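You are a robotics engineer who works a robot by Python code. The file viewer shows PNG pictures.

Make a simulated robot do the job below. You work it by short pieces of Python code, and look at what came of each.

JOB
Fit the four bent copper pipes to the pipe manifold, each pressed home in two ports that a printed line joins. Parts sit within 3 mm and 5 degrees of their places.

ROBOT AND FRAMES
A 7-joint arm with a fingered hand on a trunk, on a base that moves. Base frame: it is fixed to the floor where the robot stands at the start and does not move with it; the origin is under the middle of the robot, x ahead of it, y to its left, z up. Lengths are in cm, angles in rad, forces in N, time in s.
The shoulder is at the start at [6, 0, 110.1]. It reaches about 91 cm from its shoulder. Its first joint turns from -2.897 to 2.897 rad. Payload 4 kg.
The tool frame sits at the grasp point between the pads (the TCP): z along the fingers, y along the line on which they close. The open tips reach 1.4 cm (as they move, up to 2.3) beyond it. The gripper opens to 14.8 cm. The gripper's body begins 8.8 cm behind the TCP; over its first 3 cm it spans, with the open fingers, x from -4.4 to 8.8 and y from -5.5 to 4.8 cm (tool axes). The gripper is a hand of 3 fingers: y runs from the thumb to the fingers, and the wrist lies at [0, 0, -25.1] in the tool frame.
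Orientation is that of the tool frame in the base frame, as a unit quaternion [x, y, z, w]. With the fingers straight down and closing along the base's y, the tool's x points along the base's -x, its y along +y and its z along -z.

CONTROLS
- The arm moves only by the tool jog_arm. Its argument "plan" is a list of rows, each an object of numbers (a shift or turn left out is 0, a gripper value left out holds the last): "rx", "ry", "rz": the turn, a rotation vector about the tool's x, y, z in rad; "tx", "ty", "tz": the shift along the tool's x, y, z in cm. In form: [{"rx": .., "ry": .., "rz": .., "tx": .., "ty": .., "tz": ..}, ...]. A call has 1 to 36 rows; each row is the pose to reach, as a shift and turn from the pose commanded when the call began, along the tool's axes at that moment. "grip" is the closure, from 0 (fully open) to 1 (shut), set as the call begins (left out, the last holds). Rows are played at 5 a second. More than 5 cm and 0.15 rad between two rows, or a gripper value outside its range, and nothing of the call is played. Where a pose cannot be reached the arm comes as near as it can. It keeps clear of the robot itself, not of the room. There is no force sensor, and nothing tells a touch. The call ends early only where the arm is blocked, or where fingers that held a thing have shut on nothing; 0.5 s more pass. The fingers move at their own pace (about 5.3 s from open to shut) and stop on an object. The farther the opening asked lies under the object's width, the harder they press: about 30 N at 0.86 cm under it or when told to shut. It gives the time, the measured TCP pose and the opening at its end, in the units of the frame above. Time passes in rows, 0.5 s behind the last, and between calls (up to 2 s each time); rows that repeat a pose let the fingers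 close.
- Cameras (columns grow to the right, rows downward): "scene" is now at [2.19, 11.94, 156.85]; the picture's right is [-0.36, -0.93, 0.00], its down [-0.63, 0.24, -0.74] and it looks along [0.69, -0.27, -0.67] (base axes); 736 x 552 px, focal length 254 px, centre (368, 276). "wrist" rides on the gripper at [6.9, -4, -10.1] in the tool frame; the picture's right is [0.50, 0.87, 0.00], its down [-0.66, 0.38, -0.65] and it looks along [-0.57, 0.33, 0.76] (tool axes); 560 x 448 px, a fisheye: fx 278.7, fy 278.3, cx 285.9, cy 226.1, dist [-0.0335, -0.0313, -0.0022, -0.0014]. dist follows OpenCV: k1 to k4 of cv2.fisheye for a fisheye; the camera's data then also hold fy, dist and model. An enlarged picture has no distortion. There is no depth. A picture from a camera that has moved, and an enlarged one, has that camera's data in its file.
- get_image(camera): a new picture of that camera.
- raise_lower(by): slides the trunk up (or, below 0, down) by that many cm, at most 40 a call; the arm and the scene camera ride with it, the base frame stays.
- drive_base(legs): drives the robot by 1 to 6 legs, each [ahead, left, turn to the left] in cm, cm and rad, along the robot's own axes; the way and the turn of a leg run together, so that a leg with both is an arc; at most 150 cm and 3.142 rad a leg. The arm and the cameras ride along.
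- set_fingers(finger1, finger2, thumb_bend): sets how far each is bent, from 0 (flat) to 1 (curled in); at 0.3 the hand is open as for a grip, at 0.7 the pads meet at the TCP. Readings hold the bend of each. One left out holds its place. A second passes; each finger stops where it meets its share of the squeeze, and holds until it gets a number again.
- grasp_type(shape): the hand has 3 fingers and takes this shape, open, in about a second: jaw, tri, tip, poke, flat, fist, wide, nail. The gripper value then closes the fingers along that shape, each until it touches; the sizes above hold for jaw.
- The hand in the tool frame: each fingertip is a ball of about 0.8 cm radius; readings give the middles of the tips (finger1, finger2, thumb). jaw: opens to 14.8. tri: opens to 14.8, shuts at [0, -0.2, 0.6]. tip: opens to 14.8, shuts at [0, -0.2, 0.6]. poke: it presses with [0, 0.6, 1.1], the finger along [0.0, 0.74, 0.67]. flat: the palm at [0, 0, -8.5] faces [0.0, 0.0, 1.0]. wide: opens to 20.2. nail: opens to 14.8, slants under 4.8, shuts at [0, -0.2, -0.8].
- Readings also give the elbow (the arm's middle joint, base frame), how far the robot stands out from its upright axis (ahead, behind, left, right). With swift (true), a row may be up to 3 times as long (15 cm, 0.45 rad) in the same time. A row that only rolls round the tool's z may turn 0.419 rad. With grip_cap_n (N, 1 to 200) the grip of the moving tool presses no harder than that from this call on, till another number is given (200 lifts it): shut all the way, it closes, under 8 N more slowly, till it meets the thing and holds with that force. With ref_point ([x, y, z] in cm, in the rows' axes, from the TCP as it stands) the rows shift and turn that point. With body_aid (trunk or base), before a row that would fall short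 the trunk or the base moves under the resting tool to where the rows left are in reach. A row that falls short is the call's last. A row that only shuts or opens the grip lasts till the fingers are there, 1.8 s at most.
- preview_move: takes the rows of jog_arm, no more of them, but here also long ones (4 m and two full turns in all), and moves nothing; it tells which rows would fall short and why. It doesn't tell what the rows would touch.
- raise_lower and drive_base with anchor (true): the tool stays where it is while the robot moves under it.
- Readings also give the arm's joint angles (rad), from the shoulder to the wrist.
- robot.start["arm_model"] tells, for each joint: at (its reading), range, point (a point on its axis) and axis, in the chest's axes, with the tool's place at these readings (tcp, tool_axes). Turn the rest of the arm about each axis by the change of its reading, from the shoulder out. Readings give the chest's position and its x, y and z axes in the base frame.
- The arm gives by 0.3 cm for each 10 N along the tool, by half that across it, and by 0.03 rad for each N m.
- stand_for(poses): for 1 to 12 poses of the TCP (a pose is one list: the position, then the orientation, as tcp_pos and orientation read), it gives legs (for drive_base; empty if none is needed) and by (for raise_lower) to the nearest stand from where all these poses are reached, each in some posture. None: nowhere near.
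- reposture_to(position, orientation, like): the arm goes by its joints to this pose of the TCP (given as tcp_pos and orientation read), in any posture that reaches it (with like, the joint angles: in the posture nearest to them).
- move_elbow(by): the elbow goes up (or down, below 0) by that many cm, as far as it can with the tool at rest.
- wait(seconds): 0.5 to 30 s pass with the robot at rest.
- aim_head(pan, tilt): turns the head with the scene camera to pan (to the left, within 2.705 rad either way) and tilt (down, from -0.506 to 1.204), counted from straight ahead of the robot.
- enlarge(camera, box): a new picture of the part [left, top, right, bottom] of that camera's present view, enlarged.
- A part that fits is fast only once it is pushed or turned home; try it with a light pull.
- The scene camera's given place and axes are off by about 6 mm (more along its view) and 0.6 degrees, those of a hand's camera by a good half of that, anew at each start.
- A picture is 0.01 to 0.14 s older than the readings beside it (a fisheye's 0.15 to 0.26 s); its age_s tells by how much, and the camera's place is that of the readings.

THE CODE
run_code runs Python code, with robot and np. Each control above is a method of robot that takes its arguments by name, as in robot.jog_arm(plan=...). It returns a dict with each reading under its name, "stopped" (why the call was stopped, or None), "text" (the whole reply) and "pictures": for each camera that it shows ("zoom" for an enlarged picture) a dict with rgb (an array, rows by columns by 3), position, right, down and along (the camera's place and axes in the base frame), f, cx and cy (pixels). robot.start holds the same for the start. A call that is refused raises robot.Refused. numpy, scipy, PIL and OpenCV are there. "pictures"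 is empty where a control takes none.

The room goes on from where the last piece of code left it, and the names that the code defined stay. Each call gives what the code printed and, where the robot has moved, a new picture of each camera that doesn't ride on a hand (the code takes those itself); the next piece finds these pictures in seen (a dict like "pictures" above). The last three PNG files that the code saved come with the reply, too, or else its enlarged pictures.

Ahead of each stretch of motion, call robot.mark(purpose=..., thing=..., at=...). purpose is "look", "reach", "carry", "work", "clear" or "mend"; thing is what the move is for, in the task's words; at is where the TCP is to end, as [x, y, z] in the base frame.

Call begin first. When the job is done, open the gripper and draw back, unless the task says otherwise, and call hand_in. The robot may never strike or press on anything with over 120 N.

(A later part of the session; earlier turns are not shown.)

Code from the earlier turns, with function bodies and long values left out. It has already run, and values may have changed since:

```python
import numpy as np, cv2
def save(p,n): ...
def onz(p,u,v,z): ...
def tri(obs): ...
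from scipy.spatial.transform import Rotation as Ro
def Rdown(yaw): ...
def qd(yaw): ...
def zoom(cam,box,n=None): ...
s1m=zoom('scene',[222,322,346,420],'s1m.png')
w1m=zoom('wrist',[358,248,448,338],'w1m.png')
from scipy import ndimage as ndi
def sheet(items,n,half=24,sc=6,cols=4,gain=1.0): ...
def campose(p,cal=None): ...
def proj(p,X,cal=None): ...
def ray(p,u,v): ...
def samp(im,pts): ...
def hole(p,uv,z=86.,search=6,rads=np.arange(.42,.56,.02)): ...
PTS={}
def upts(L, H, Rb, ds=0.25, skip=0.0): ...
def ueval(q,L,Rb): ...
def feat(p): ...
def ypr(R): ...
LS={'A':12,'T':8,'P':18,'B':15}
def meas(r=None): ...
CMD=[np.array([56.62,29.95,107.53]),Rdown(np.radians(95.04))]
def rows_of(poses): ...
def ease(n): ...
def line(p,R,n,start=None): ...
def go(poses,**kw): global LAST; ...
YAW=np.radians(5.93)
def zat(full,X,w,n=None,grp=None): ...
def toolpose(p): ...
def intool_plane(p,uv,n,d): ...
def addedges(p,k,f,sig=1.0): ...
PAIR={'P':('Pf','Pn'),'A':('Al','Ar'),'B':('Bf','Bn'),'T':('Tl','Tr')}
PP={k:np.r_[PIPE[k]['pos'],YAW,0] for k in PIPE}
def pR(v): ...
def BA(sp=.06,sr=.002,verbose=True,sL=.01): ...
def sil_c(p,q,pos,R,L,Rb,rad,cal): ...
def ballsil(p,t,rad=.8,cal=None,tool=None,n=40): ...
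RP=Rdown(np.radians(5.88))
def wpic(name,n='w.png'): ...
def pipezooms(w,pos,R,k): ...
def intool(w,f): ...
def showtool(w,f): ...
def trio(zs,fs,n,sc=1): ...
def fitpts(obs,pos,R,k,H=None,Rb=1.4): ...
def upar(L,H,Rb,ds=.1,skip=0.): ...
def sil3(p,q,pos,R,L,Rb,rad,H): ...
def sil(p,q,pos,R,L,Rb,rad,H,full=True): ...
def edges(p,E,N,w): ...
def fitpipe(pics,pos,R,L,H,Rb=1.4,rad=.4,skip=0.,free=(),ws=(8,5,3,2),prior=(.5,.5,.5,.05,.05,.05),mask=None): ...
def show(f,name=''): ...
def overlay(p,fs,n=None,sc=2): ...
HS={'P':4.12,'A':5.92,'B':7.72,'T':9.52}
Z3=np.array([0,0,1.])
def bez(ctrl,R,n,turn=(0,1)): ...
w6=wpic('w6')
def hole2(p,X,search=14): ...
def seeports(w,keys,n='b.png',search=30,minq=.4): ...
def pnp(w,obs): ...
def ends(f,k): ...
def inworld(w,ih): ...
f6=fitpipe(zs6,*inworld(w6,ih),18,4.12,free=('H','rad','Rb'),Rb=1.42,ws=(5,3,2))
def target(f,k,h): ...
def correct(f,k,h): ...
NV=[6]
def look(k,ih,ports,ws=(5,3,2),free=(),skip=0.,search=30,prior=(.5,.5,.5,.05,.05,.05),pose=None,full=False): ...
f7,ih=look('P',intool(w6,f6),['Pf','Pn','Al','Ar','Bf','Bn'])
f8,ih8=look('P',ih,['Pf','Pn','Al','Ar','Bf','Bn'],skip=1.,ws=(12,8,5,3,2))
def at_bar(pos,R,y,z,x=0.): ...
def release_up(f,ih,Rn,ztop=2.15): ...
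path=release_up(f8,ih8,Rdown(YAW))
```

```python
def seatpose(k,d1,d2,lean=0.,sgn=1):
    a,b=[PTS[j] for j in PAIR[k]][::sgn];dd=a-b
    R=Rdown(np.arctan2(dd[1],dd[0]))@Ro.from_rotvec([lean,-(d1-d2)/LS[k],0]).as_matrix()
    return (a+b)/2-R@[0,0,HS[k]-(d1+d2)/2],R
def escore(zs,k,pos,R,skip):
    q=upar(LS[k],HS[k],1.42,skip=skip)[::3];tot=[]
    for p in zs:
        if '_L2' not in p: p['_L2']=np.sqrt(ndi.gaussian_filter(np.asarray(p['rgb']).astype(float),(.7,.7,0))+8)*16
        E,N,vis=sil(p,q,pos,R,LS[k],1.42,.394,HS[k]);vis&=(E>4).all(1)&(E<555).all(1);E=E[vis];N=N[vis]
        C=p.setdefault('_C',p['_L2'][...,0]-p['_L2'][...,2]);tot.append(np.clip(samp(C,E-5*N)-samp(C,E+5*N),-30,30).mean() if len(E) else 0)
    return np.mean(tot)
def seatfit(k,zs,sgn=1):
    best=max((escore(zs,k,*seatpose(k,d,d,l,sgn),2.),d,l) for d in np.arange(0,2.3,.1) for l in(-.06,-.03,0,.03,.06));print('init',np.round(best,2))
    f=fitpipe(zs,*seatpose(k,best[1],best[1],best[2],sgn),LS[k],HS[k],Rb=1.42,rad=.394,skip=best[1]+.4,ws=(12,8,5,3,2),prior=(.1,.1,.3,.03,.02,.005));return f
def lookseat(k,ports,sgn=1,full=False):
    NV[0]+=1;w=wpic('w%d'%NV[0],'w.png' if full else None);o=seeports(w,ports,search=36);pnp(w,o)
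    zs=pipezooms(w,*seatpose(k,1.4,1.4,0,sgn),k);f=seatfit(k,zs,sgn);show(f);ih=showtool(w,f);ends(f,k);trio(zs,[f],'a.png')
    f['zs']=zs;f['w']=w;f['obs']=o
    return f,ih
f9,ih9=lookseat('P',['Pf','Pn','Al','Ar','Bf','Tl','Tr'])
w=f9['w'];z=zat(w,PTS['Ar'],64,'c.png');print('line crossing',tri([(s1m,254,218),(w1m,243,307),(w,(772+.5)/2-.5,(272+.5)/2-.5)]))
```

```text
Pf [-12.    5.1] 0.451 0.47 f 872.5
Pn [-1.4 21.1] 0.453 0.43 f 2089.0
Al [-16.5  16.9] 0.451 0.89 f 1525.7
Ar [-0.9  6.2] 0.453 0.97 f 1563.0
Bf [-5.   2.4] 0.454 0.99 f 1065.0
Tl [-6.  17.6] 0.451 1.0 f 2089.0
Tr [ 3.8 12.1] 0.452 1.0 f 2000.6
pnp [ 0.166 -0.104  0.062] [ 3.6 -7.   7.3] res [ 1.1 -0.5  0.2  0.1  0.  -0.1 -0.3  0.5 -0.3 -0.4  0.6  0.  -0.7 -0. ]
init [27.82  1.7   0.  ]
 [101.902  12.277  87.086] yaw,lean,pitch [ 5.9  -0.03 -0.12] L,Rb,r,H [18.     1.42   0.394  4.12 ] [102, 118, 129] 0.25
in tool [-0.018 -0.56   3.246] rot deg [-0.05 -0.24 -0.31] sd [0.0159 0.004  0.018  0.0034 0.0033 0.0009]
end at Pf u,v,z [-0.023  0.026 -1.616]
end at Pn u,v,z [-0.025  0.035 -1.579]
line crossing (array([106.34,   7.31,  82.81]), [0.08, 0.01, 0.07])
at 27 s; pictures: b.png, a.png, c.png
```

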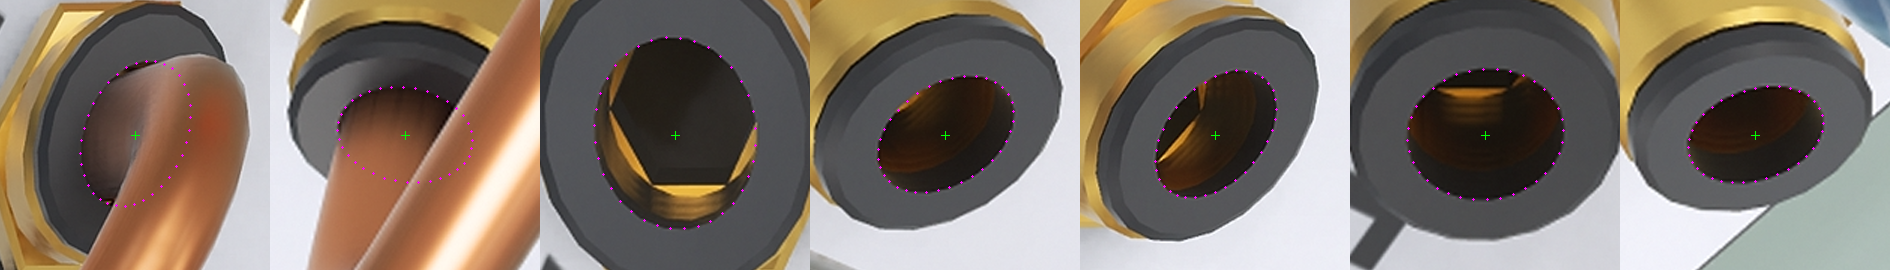

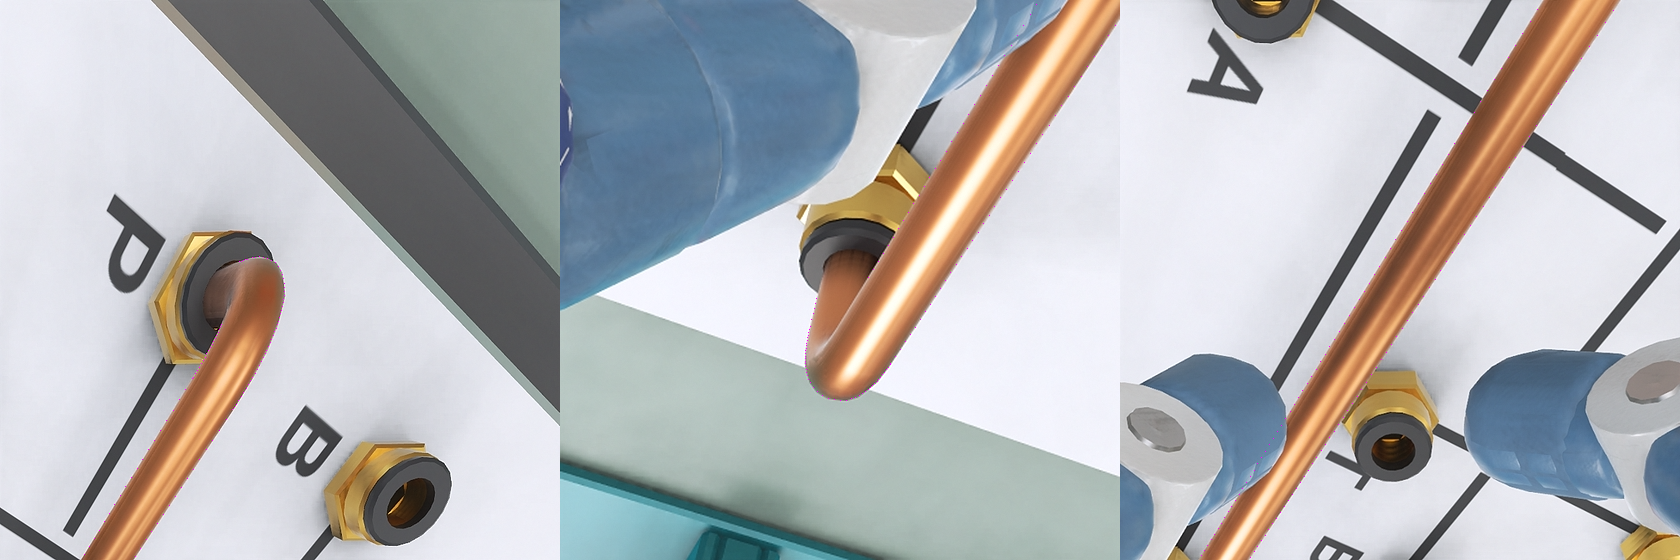

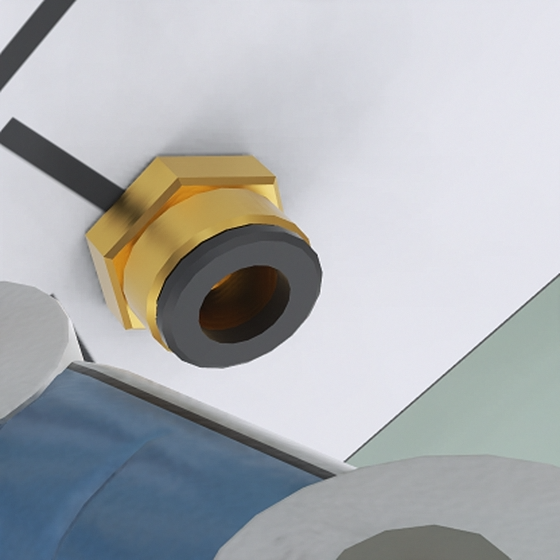

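```python
RY=Rdown(YAW)
bar=CMD[0]+CMD[1]@ih9[0];print(bar)
def zpath(bar,R,ys,zs): return [at_bar(bar,R,y,z) for y,z in zip(ys,zs)]
e=ease(7);z0=ih9[0][2]
zs=list(z0+(2.0-z0)*np.array([.05,.17,.33,.5,.67,.84,1]))+[1.8,1.55,1.3,1.05,.8,.6]
ys=list(-.56+.34*e)+[-.22]*6
path=zpath(bar,RY,ys,zs)
robot.mark(purpose='work',thing='P pipe, pressed home',at=[float(x) for x in path[-1][0]])
r=go(path,grip=1.0)
f10,ih10=lookseat('P',['Pf','Pn','Al','Ar','Bf','Tl','Tr'],full=True)
```

```text
[101.73829112  12.32038426  87.13829289]
time_s: 31.1
tcp_pos: [101.77, 12.22, 88.76]
orientation: [0.999, 0.052, 0.002, 0.001]
finger_gap: 0.0
shape: jaw
bend: [0.7, 0.69, 0.7]
fingertips: [[0.49, 0.62, 0.65], [-0.67, 0.68, 0.76], [0.02, -0.47, 0.46]]
joint angles: [-0.922, 0.688, -0.548, 1.803, 0.49, 0.789, 0.105]
elbow: [94.76, 36.7, 133.98]
joints allow a turn about the tool's z of: [3.316, -4.363]
trunk travel left (down, up): [-53.6, 5.4]
robot x, y, heading: [75.09, 56.53, -1.481]
stands out: [51.4, 30.7, 32.0, 27.2]
chest position: [75.0, 56.81, 110.2]
chest axes: [[0.0882, -0.9961, 0.0015], [0.9961, 0.0882, 0.0005], [-0.0006, 0.0014, 1.0]]
head pan, tilt: [-0.367, 0.737]
stopped: None | meas-cmd [0.01 0.12 1.02] [-0.0022  0.0039 -0.0005]
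Pf [-7.  8.] 0.452 0.58 f 816.2
Pn [-6.7 14.2] 0.402 0.19 f 2089.0
Al [-15.1  17.3] 0.452 0.9 f 1607.0
Ar [-5.1 10.9] 0.45 1.0 f 1477.9
Bf [-3.7  8. ] 0.451 0.97 f 938.9
Tl [0. 0.] 0 0 f 2089.0
Tr [0. 0.] 0 0 f 1882.7
pnp [ 0.108 -0.174  0.038] [-1.8 -1.5  2. ] res [ 0.3 -0.5  0.3 -0.   0.1  0.7 -0.8 -0.6]
init [22.37  1.7   0.  ]
 [101.924  12.241  86.995] yaw,lean,pitch [ 5.87  0.07 -0.11] L,Rb,r,H [18.     1.42   0.394  4.12 ] [95, 87, 73] 0.26
in tool [ 0.066 -0.132  1.613] rot deg [ 0.23 -0.2   0.04] sd [0.016  0.005  0.0161 0.0035 0.003  0.0011]
end at Pf u,v,z [-0.004 -0.008 -1.706]
end at Pn u,v,z [-0.007  0.008 -1.671]
at 31 s; pictures: scene, w.png, b.png, a.png
```

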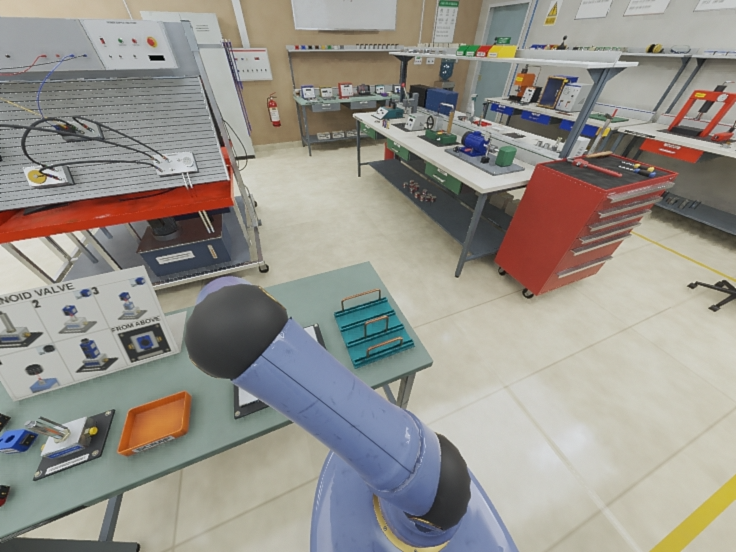

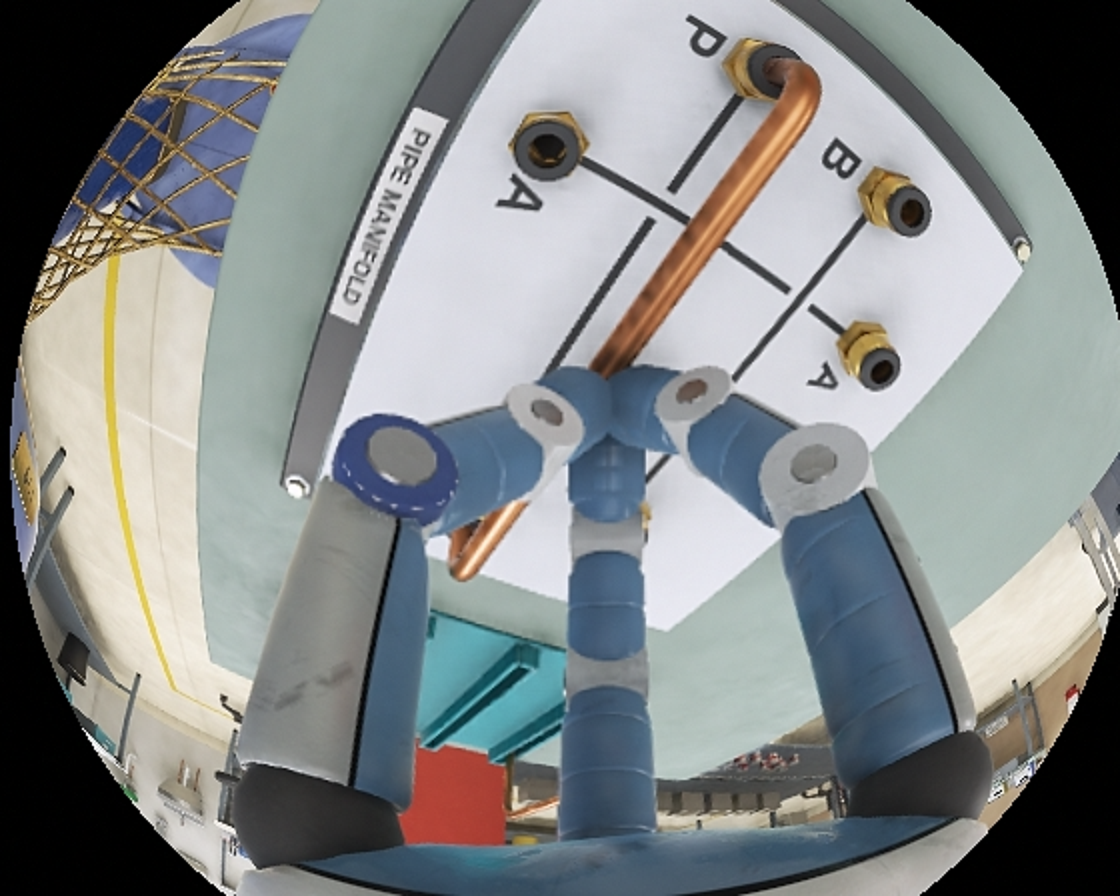

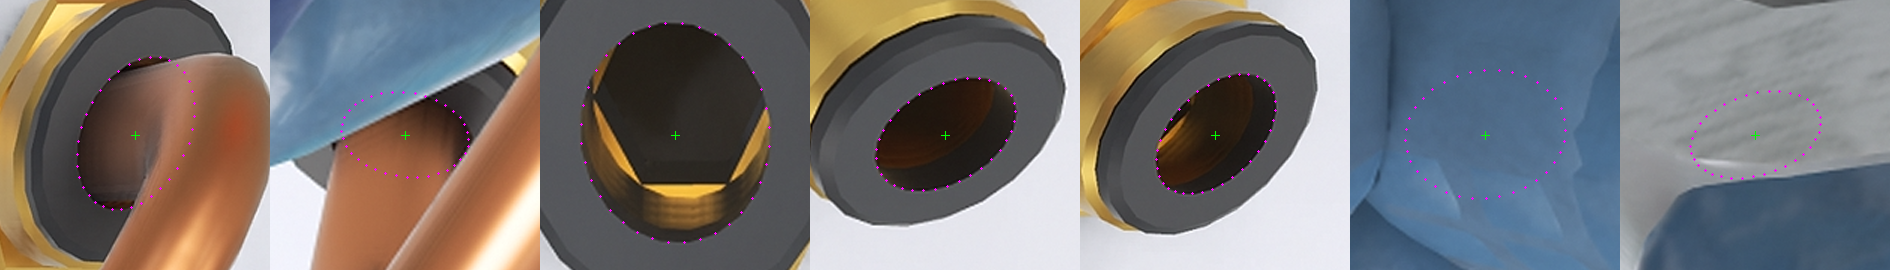

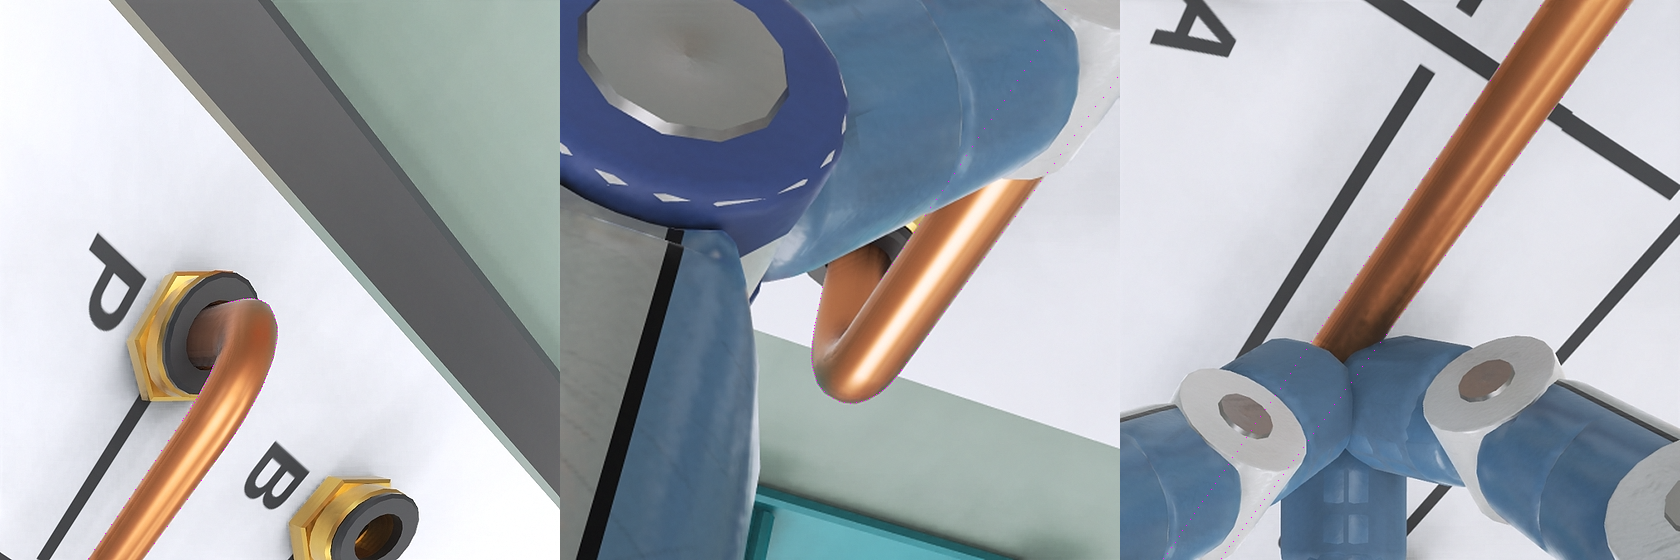

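```python
bar=bar-[0,0,.09]
def pulltest(bar,R,name,z0=(1.1,1.6,1.8,1.7),y0=-.22):
    zs=list(z0)+[1.45,1.0,.45,-.1,-.55,-.75];n=len(zs)
    ys=list(y0+(-.5-y0)*ease(len(z0)))+[-.5]*4+[-.45,-.4]
    robot.mark(purpose='work',thing=name+' pipe, light pull to check that it holds',at=[float(x) for x in at_bar(bar,R,-.4,-.1)[0]])
    go(zpath(bar,R,ys,zs),grip=.8)
    return go(zpath(bar,R,[-.4]*5,[-.75,-.66,-.46,-.24,-.1]),grip=.97)
r=pulltest(bar,RY,'P')
f11,ih11=lookseat('P',['Pf','Pn','Al','Ar','Bf','Bn'],full=True)
```

```text
time_s: 33.4
tcp_pos: [101.87, 11.9, 86.27]
orientation: [0.999, 0.052, 0.002, 0.0]
finger_gap: 3.03
shape: jaw
bend: [0.62, 0.62, 0.62]
fingertips: [[2.0, 1.05, 0.64], [-1.93, 1.09, 0.6], [-0.04, -2.25, 0.57]]
joint angles: [-0.897, 0.731, -0.517, 1.805, 0.511, 0.742, 0.089]
elbow: [95.44, 35.38, 133.01]
joints allow a turn about the tool's z of: [3.316, -4.363]
trunk travel left (down, up): [-53.6, 5.4]
robot x, y, heading: [75.09, 56.52, -1.481]
stands out: [51.6, 30.7, 32.0, 27.2]
chest position: [75.17, 56.44, 110.11]
chest axes: [[0.0881, -0.9961, -0.0001], [0.9961, 0.0881, -0.0001], [0.0001, -0.0001, 1.0]]
head pan, tilt: [-0.367, 0.737]
stopped: None | meas-cmd [ 0.09 -0.02 -0.03] [-0.0002  0.004  -0.0005]
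time_s: 35.9
tcp_pos: [101.73, 12.04, 86.91]
orientation: [0.999, 0.052, 0.002, 0.0]
finger_gap: 0.47
shape: jaw
bend: [0.69, 0.69, 0.69]
fingertips: [[0.9, 0.58, 0.49], [-0.82, 0.48, 0.63], [-0.02, -1.06, 0.63]]
joint angles: [-0.904, 0.717, -0.524, 1.806, 0.503, 0.754, 0.096]
elbow: [95.27, 35.61, 133.42]
joints allow a turn about the tool's z of: [3.316, -4.363]
trunk travel left (down, up): [-53.6, 5.4]
robot x, y, heading: [75.09, 56.52, -1.481]
stands out: [51.6, 30.7, 32.1, 27.2]
chest position: [75.17, 56.45, 110.11]
chest axes: [[0.0881, -0.9961, -0.0001], [0.9961, 0.0881, -0.0002], [0.0002, -0.0001, 1.0]]
head pan, tilt: [-0.367, 0.737]
stopped: None | meas-cmd [-0.05  0.12 -0.04] [-0.0002  0.004  -0.0005]
Pf [-6.   3.8] 0.457 0.62 f 751.2
Pn [-15.4  23. ] 0.454 0.65 f 2089.0
Al [-22.3  14.8] 0.456 0.86 f 1645.9
Ar [-3.3 12.5] 0.453 1.0 f 1429.3
Bf [-1.4  6.3] 0.455 0.97 f 850.0
Bn [-8.6 19.9] 0.431 0.19 f 2089.0
pnp [ 0.111 -0.158  0.126] [0.4 0.3 2.6] res [ 0.3 -0.7  0.4 -0.1  0.2 -0.  -0.2  0.7 -0.5 -0.5]
init [29.13  1.7   0.  ]
 [101.918  12.244  86.985] yaw,lean,pitch [ 5.91 -0.04 -0.03] L,Rb,r,H [18.     1.42   0.394  4.12 ] [89, 119, 118] 0.26
in tool [ 0.033 -0.303 -0.161] rot deg [ 0.14 -0.04 -0.01] sd [0.015  0.0047 0.0135 0.0032 0.0025 0.001 ]
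end at Pf u,v,z [-0.004 -0.008 -1.703]
end at Pn u,v,z [-0.007 -0.003 -1.693]
at 36 s; pictures: scene, w.png, b.png, a.png
```

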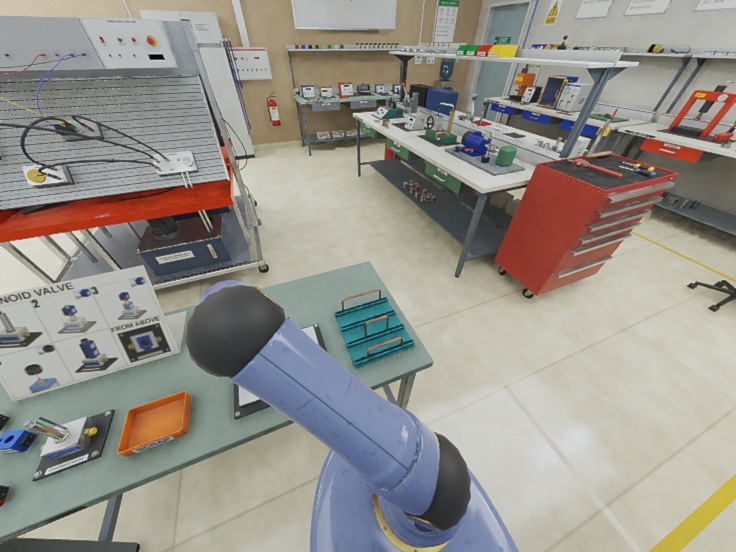

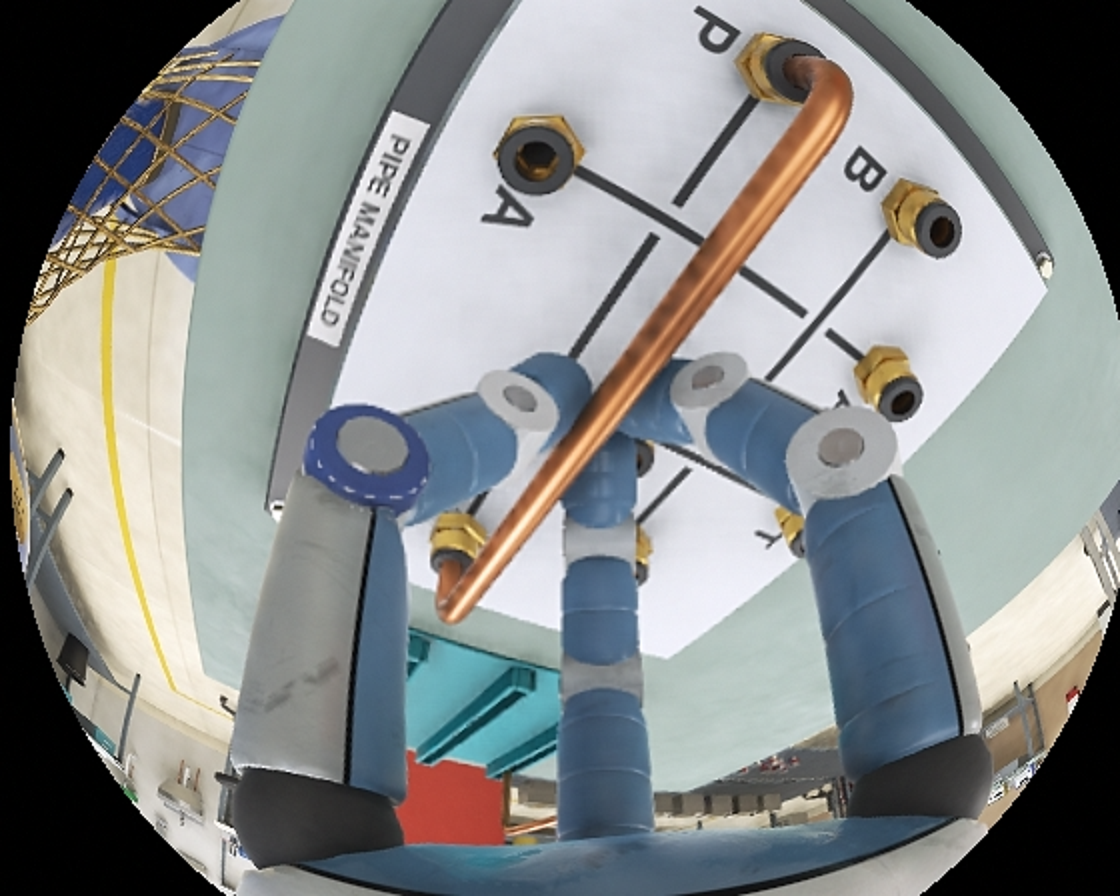

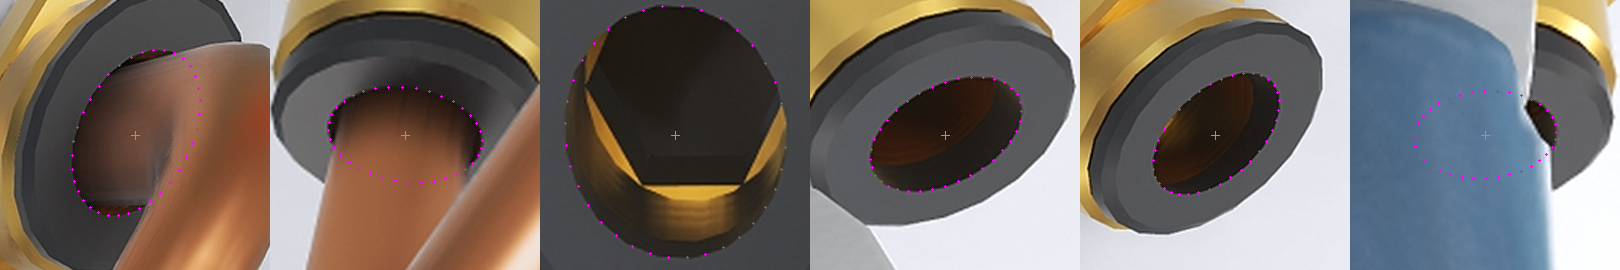

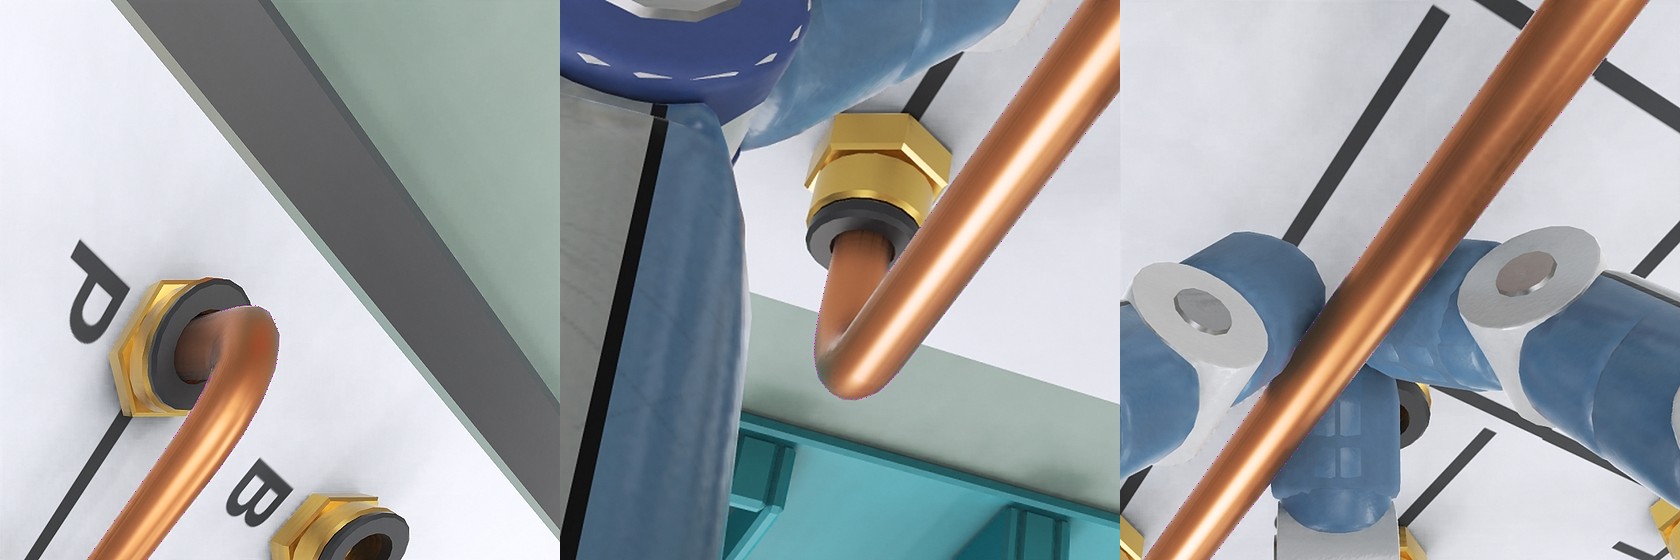

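```python
r=go(zpath(bar,RY,[-.4]*2,[.07,.22]))
f12,ih12=lookseat('P',['Pf','Pn','Al','Ar','Bf'])
```

```text
time_s: 36.8
tcp_pos: [101.82, 11.88, 87.08]
orientation: [0.999, 0.052, 0.002, 0.0]
finger_gap: 0.37
shape: jaw
bend: [0.69, 0.69, 0.69]
fingertips: [[0.92, 0.59, 0.59], [-0.92, 0.56, 0.57], [0.02, -1.22, 0.68]]
joint angles: [-0.904, 0.712, -0.525, 1.805, 0.499, 0.759, 0.099]
elbow: [94.86, 35.66, 133.29]
joints allow a turn about the tool's z of: [3.316, -4.363]
trunk travel left (down, up): [-53.6, 5.4]
robot x, y, heading: [75.09, 56.52, -1.481]
stands out: [51.6, 30.7, 32.1, 27.2]
chest position: [75.17, 56.45, 110.11]
chest axes: [[0.0881, -0.9961, -0.0001], [0.9961, 0.0881, -0.0002], [0.0002, -0.0001, 1.0]]
head pan, tilt: [-0.367, 0.737]
stopped: None | meas-cmd [ 0.04 -0.04 -0.19] [-0.0002  0.004  -0.0005]
Pf [-13.7  -6.4] 0.461 0.61 f 779.3
Pn [-28.9   7. ] 0.454 0.65 f 2089.0
Al [-38.3  -6.1] 0.455 0.61 f 1658.5
Ar [-15.3   1.3] 0.453 1.0 f 1435.0
Bf [-9.6 -2. ] 0.455 0.99 f 860.1
pnp [ 0.202 -0.06   0.127] [-1.5  1.8  1. ] res [ 0.  -0.8  0.1 -0.1  0.7  0.4 -0.1  0.6 -0.5 -0.7]
init [28.9  1.7  0. ]
 [101.924  12.236  86.981] yaw,lean,pitch [ 5.9   0.05 -0.1 ] L,Rb,r,H [18.     1.42   0.394  4.12 ] [92, 119, 114] 0.28
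in tool [ 0.027 -0.346  0.111] rot deg [ 0.19 -0.12  0.02] sd [0.0156 0.0045 0.0142 0.0031 0.0026 0.001 ]
end at Pf u,v,z [-0.004 -0.011 -1.718]
end at Pn u,v,z [-0.007 -0.003 -1.687]
at 37 s; pictures: scene, b.png, a.png
```

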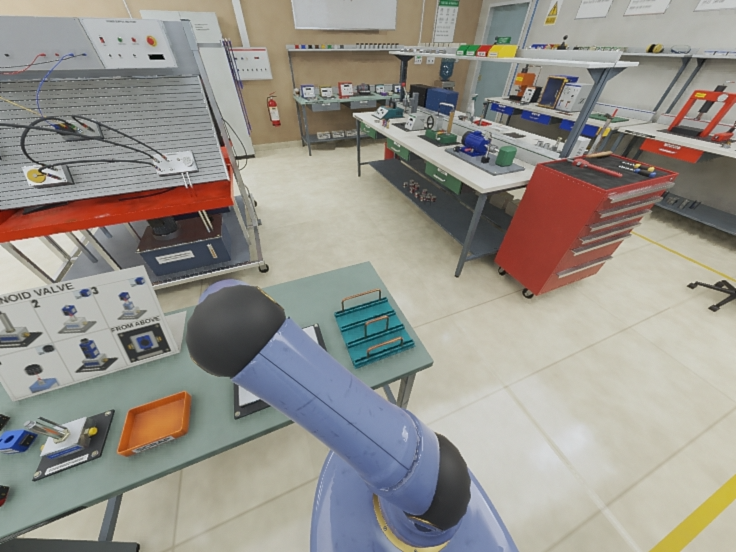

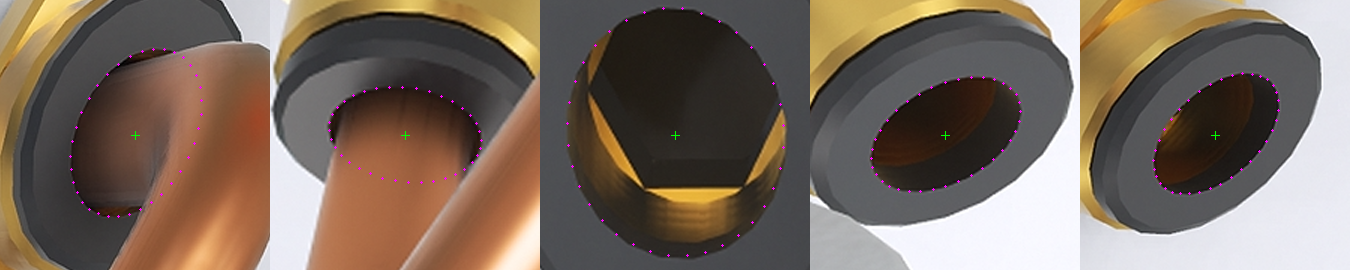

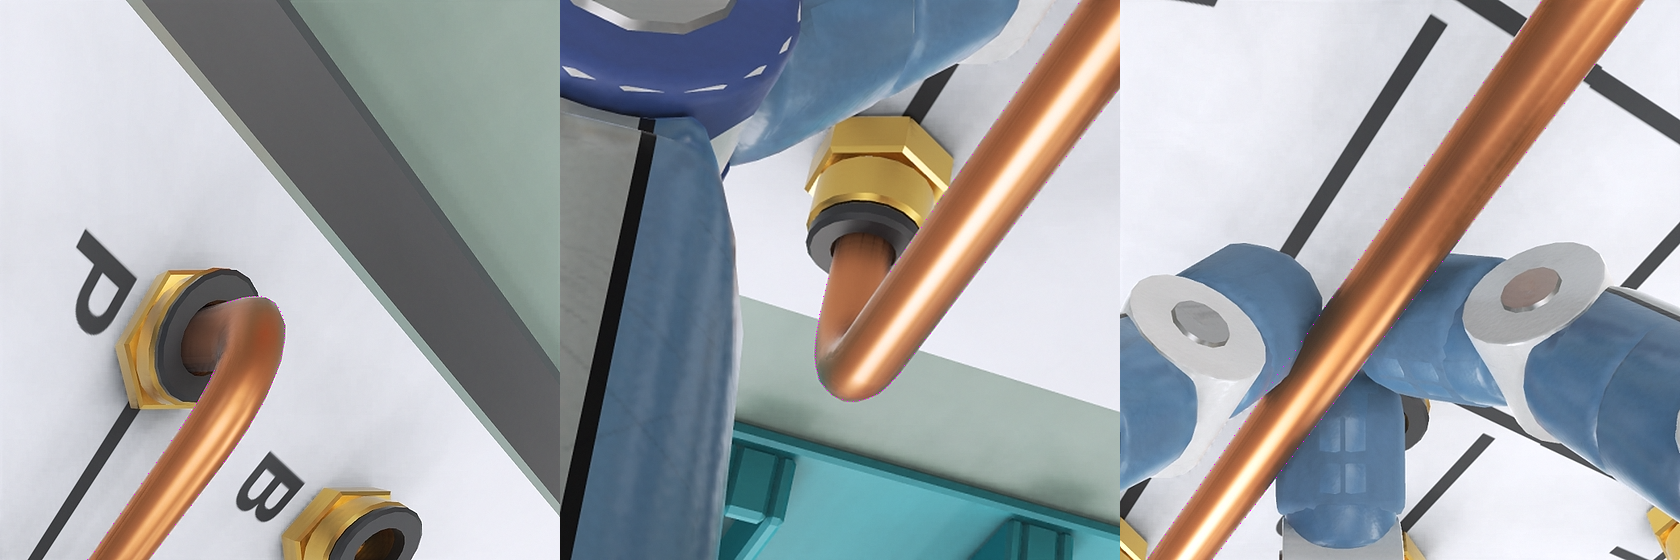

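```python
def shift(a,b,box):
    l,t,r_,bt=box;A=[cv2.cvtColor(np.asarray(x['rgb']).astype(np.uint8),cv2.COLOR_RGB2GRAY).astype(np.float32) for x in(a,b)]
    M=np.array([[1,0,l],[0,1,t]],np.float32)
    try: _,M=cv2.findTransformECC(A[0][t:bt,l:r_],A[1],M,cv2.MOTION_TRANSLATION,(3,100,1e-5),None,3)
    except Exception: return None
    return np.round(M[:,2]-[l,t],2)
print('thumb joint',shift(f11['w'],f12['w'],(248,190,270,208)),'finger1 joint',shift(f11['w'],f12['w'],(343,180,365,197)))
OFF=np.array([-.13,.02,.06])
def polyline(pts,R,n,rad=3.,turn=(0,1),start=None):
    p0,R0=start or CMD;P=[p0]+[np.array(p,float) for p in pts];C=[P[0]]
    for a,b,c in zip(P,P[1:],P[2:]):
        la,lc=np.linalg.norm(a-b),np.linalg.norm(c-b);s=b+(a-b)/la*min(rad if la<12 else 2.5*rad,la*.48);e=b+(c-b)/lc*min(rad if lc<12 else 2.5*rad,lc*.48)
        C+=[(1-t)**2*s+2*t*(1-t)*b+t*t*e for t in np.linspace(0,1,30)]
    C=np.array(C+[P[-1]]);dd=np.diff(C,axis=0)*[1,1,1.8];d=np.r_[0,np.cumsum(np.linalg.norm(dd,axis=1))];rv=Ro.from_matrix(R0.T@R).as_rotvec();out=[]
    for i,e in enumerate(ease(n)):
        t=np.clip(((i+1)/n-turn[0])/(turn[1]-turn[0]),0,1);t=t*t*(3-2*t)
        out.append((np.array([np.interp(e*d[-1],d,C[:,j]) for j in range(3)]),R0@Ro.from_rotvec(rv*t).as_matrix()))
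    return out
barA=PP['A'][:3]+OFF;gA=at_bar(barA,RP,-.5,.4)[0]
first=zpath(bar,RY,[-.42,-.48],[.15,.15])
path=first+polyline([first[-1][0]+5*Z3,gA+5.5*Z3,gA],RP,22,start=first[-1])
print(np.round([p for p,R in path],1).tolist())
robot.mark(purpose='reach',thing='12 cm bent copper pipe (line A)',at=[float(x) for x in gA])
r=go(path,grip=.78)
def lookhand(k,pose=None,ih=None,skip=0.,ws=(12,8,5,3,2),free=(),prior=(.5,.5,.5,.05,.05,.05)):
    NV[0]+=1;w=wpic('w%d'%NV[0]);p,R=pose or inworld(w,ih);zs=pipezooms(w,p,R,k)
    f=fitpipe(zs,p,R,LS[k],HS[k],Rb=1.42,rad=.394,ws=ws,skip=skip,free=free,prior=prior);show(f);ih=showtool(w,f);trio(zs,[f],'a.png');f['zs']=zs;f['w']=w
    return f,ih
f13,ih13=lookhand('A',ih=(np.array([0,-.5,.4]),np.eye(3)),skip=1.5)
```

```text
thumb joint [-1.96 -1.07] finger1 joint [0.45 0.49]
[[101.8, 11.9, 87.2], [101.8, 11.8, 87.2], [101.8, 11.8, 87.4], [101.8, 11.8, 87.8], [101.8, 11.8, 88.5], [101.8, 11.8, 89.5], [101.5, 11.9, 90.7], [99.8, 11.9, 91.6], [97.2, 12.1, 92.1], [94.3, 12.2, 92.2], [91.2, 12.3, 92.2], [88.0, 12.5, 92.2], [84.7, 12.6, 92.2], [81.5, 12.8, 92.1], [78.3, 12.9, 92.1], [75.2, 13.1, 92.1], [72.3, 13.2, 91.9], [69.9, 13.3, 91.3], [68.6, 13.4, 90.1], [68.5, 13.4, 88.9], [68.5, 13.4, 88.0], [68.5, 13.4, 87.2], [68.5, 13.4, 86.8], [68.5, 13.4, 86.6]]
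time_s: 42.9
tcp_pos: [68.4, 13.32, 86.62]
orientation: [0.999, 0.052, 0.002, 0.0]
finger_gap: 3.38
shape: jaw
bend: [0.61, 0.61, 0.61]
fingertips: [[2.09, 1.19, 0.6], [-2.14, 1.34, 0.61], [-0.02, -2.49, 0.55]]
joint angles: [-0.199, 0.557, -0.56, 2.145, 0.541, 0.581, -0.773]
elbow: [79.53, 30.23, 137.4]
joints allow a turn about the tool's z of: [4.363, -3.665]
trunk travel left (down, up): [-53.6, 5.4]
robot x, y, heading: [75.09, 56.52, -1.481]
stands out: [48.3, 30.7, 31.6, 27.3]
chest position: [75.16, 56.44, 110.15]
chest axes: [[0.0881, -0.9961, -0.0002], [0.9961, 0.0881, 0.0], [0.0, -0.0001, 1.0]]
head pan, tilt: [-0.367, 0.737]
stopped: None | meas-cmd [-0.09 -0.05  0.  ] [-0.0002  0.004  -0.0014]
 [68.517 13.916 86.077] yaw,lean,pitch [6.06 0.27 0.2 ] L,Rb,r,H [12.     1.42   0.394  5.92 ] [146, 161, 185] 0.26
in tool [-0.003 -0.503  0.439] rot deg [ 0.26  0.25 -0.11] sd [0.0038 0.003  0.0077 0.0013 0.0012 0.0004]
at 43 s; pictures: scene, w.png, a.png
```

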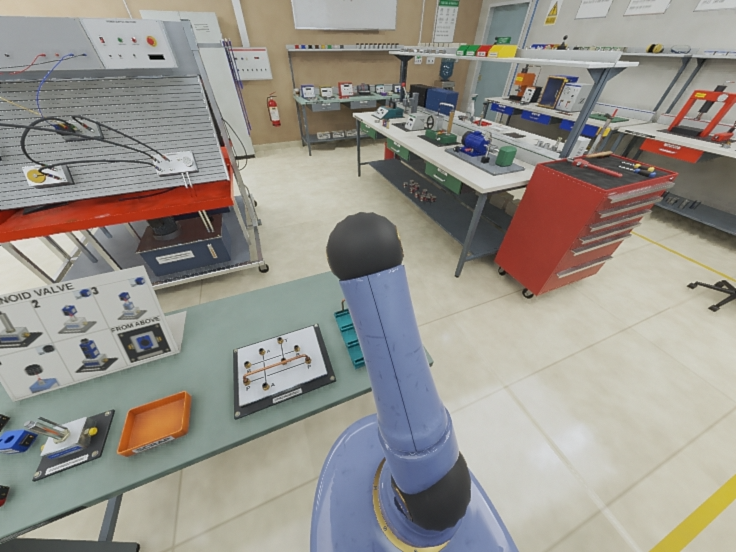

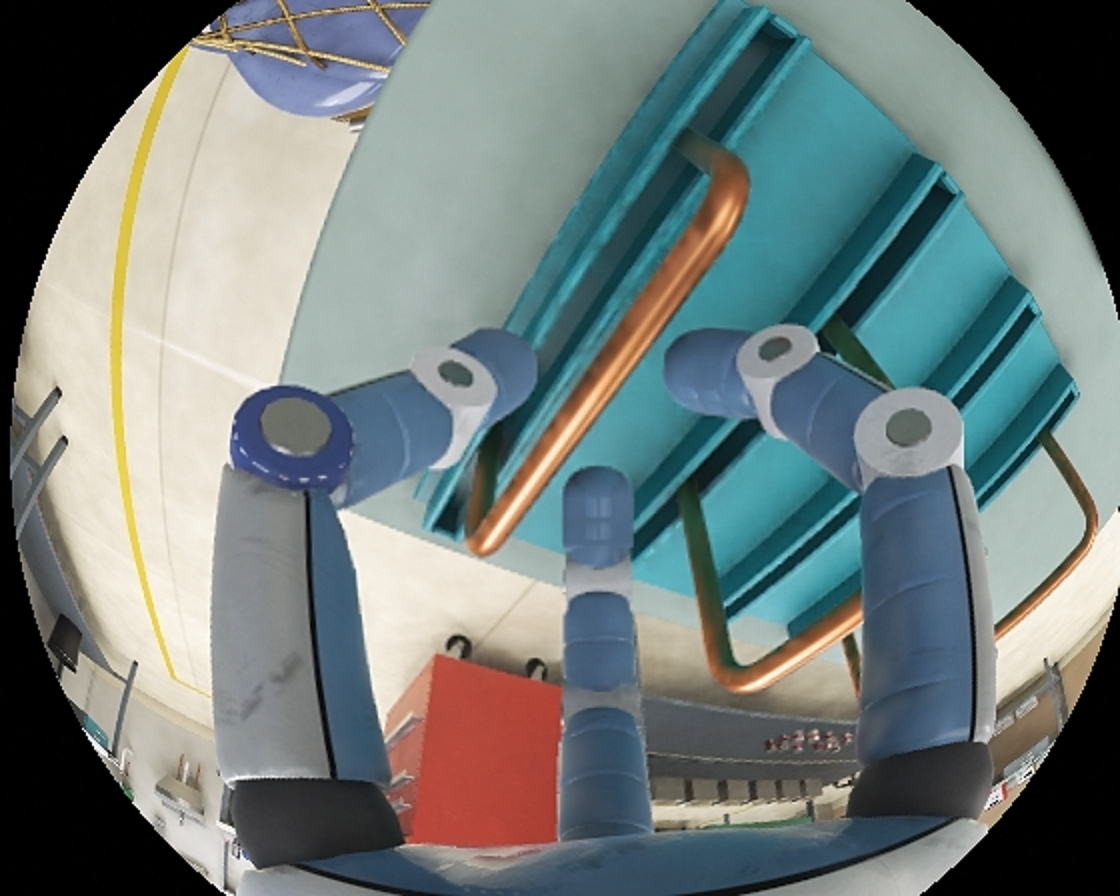

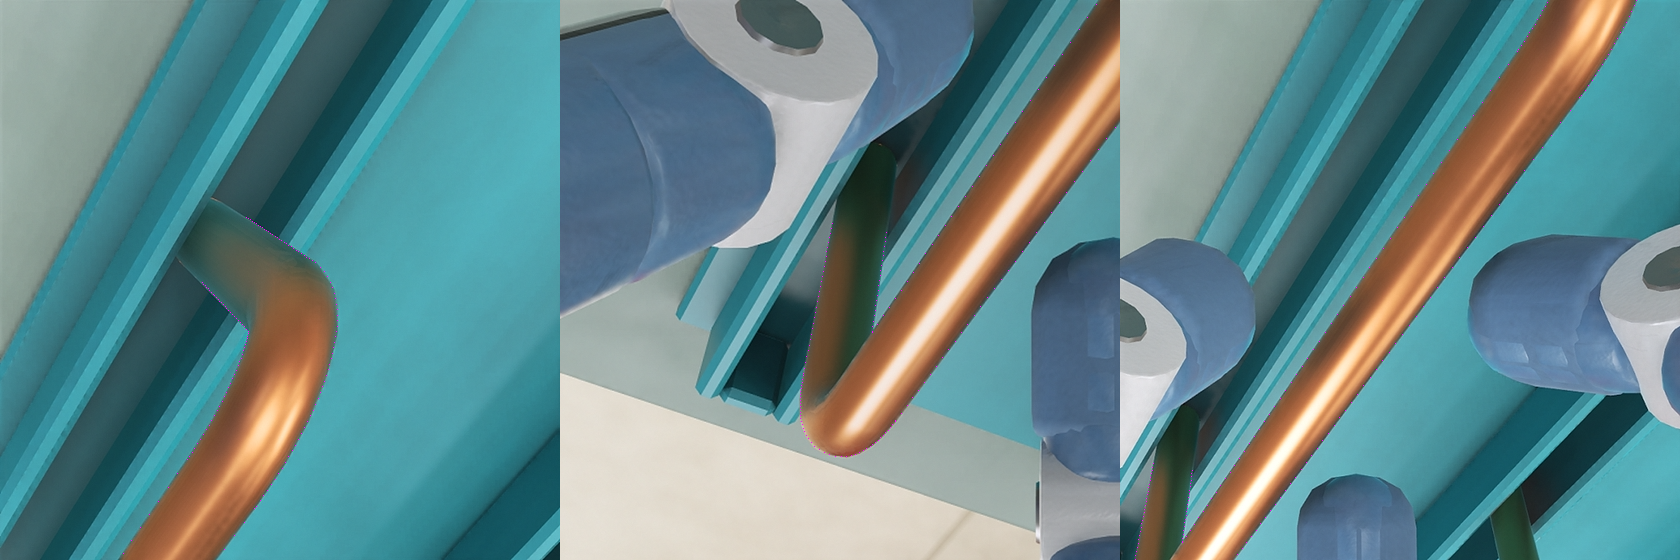

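```python
barA=CMD[0]+CMD[1]@ih13[0]
r=go(line(*at_bar(barA,RP,-.38,.48),3),grip=1.0,grip_cap_n=7)
f14,ih14=lookhand('A',ih=(np.array([0,-.38,.48]),np.eye(3)),skip=1.5)
```

```text
time_s: 45.3
tcp_pos: [68.46, 13.37, 86.78]
orientation: [0.999, 0.052, 0.002, 0.0]
finger_gap: 0.49
shape: jaw
bend: [0.7, 0.71, 0.67]
fingertips: [[0.71, 0.2, 0.49], [-0.51, 0.19, 0.5], [-0.07, -1.19, 0.52]]
joint angles: [-0.197, 0.553, -0.56, 2.149, 0.541, 0.578, -0.775]
elbow: [79.29, 30.4, 137.28]
joints allow a turn about the tool's z of: [4.363, -3.665]
trunk travel left (down, up): [-53.6, 5.4]
robot x, y, heading: [75.09, 56.52, -1.481]
stands out: [48.2, 30.7, 31.6, 27.3]
chest position: [75.15, 56.44, 110.15]
chest axes: [[0.0881, -0.9961, -0.0001], [0.9961, 0.0881, 0.0], [0.0, -0.0001, 1.0]]
head pan, tilt: [-0.367, 0.737]
stopped: None | meas-cmd [-0.01 -0.12  0.12] [-0.0002  0.004  -0.0014]
 [68.543 13.904 86.464] yaw,lean,pitch [ 5.96 -0.2  -1.55] L,Rb,r,H [12.     1.42   0.394  5.92 ] [62, 91, 67] 0.45
in tool [ 0.052 -0.441  0.247] rot deg [-0.06 -1.62 -0.01] sd [0.008  0.0065 0.0158 0.0026 0.0021 0.001 ]
at 45 s; pictures: scene, w.png, a.png
```

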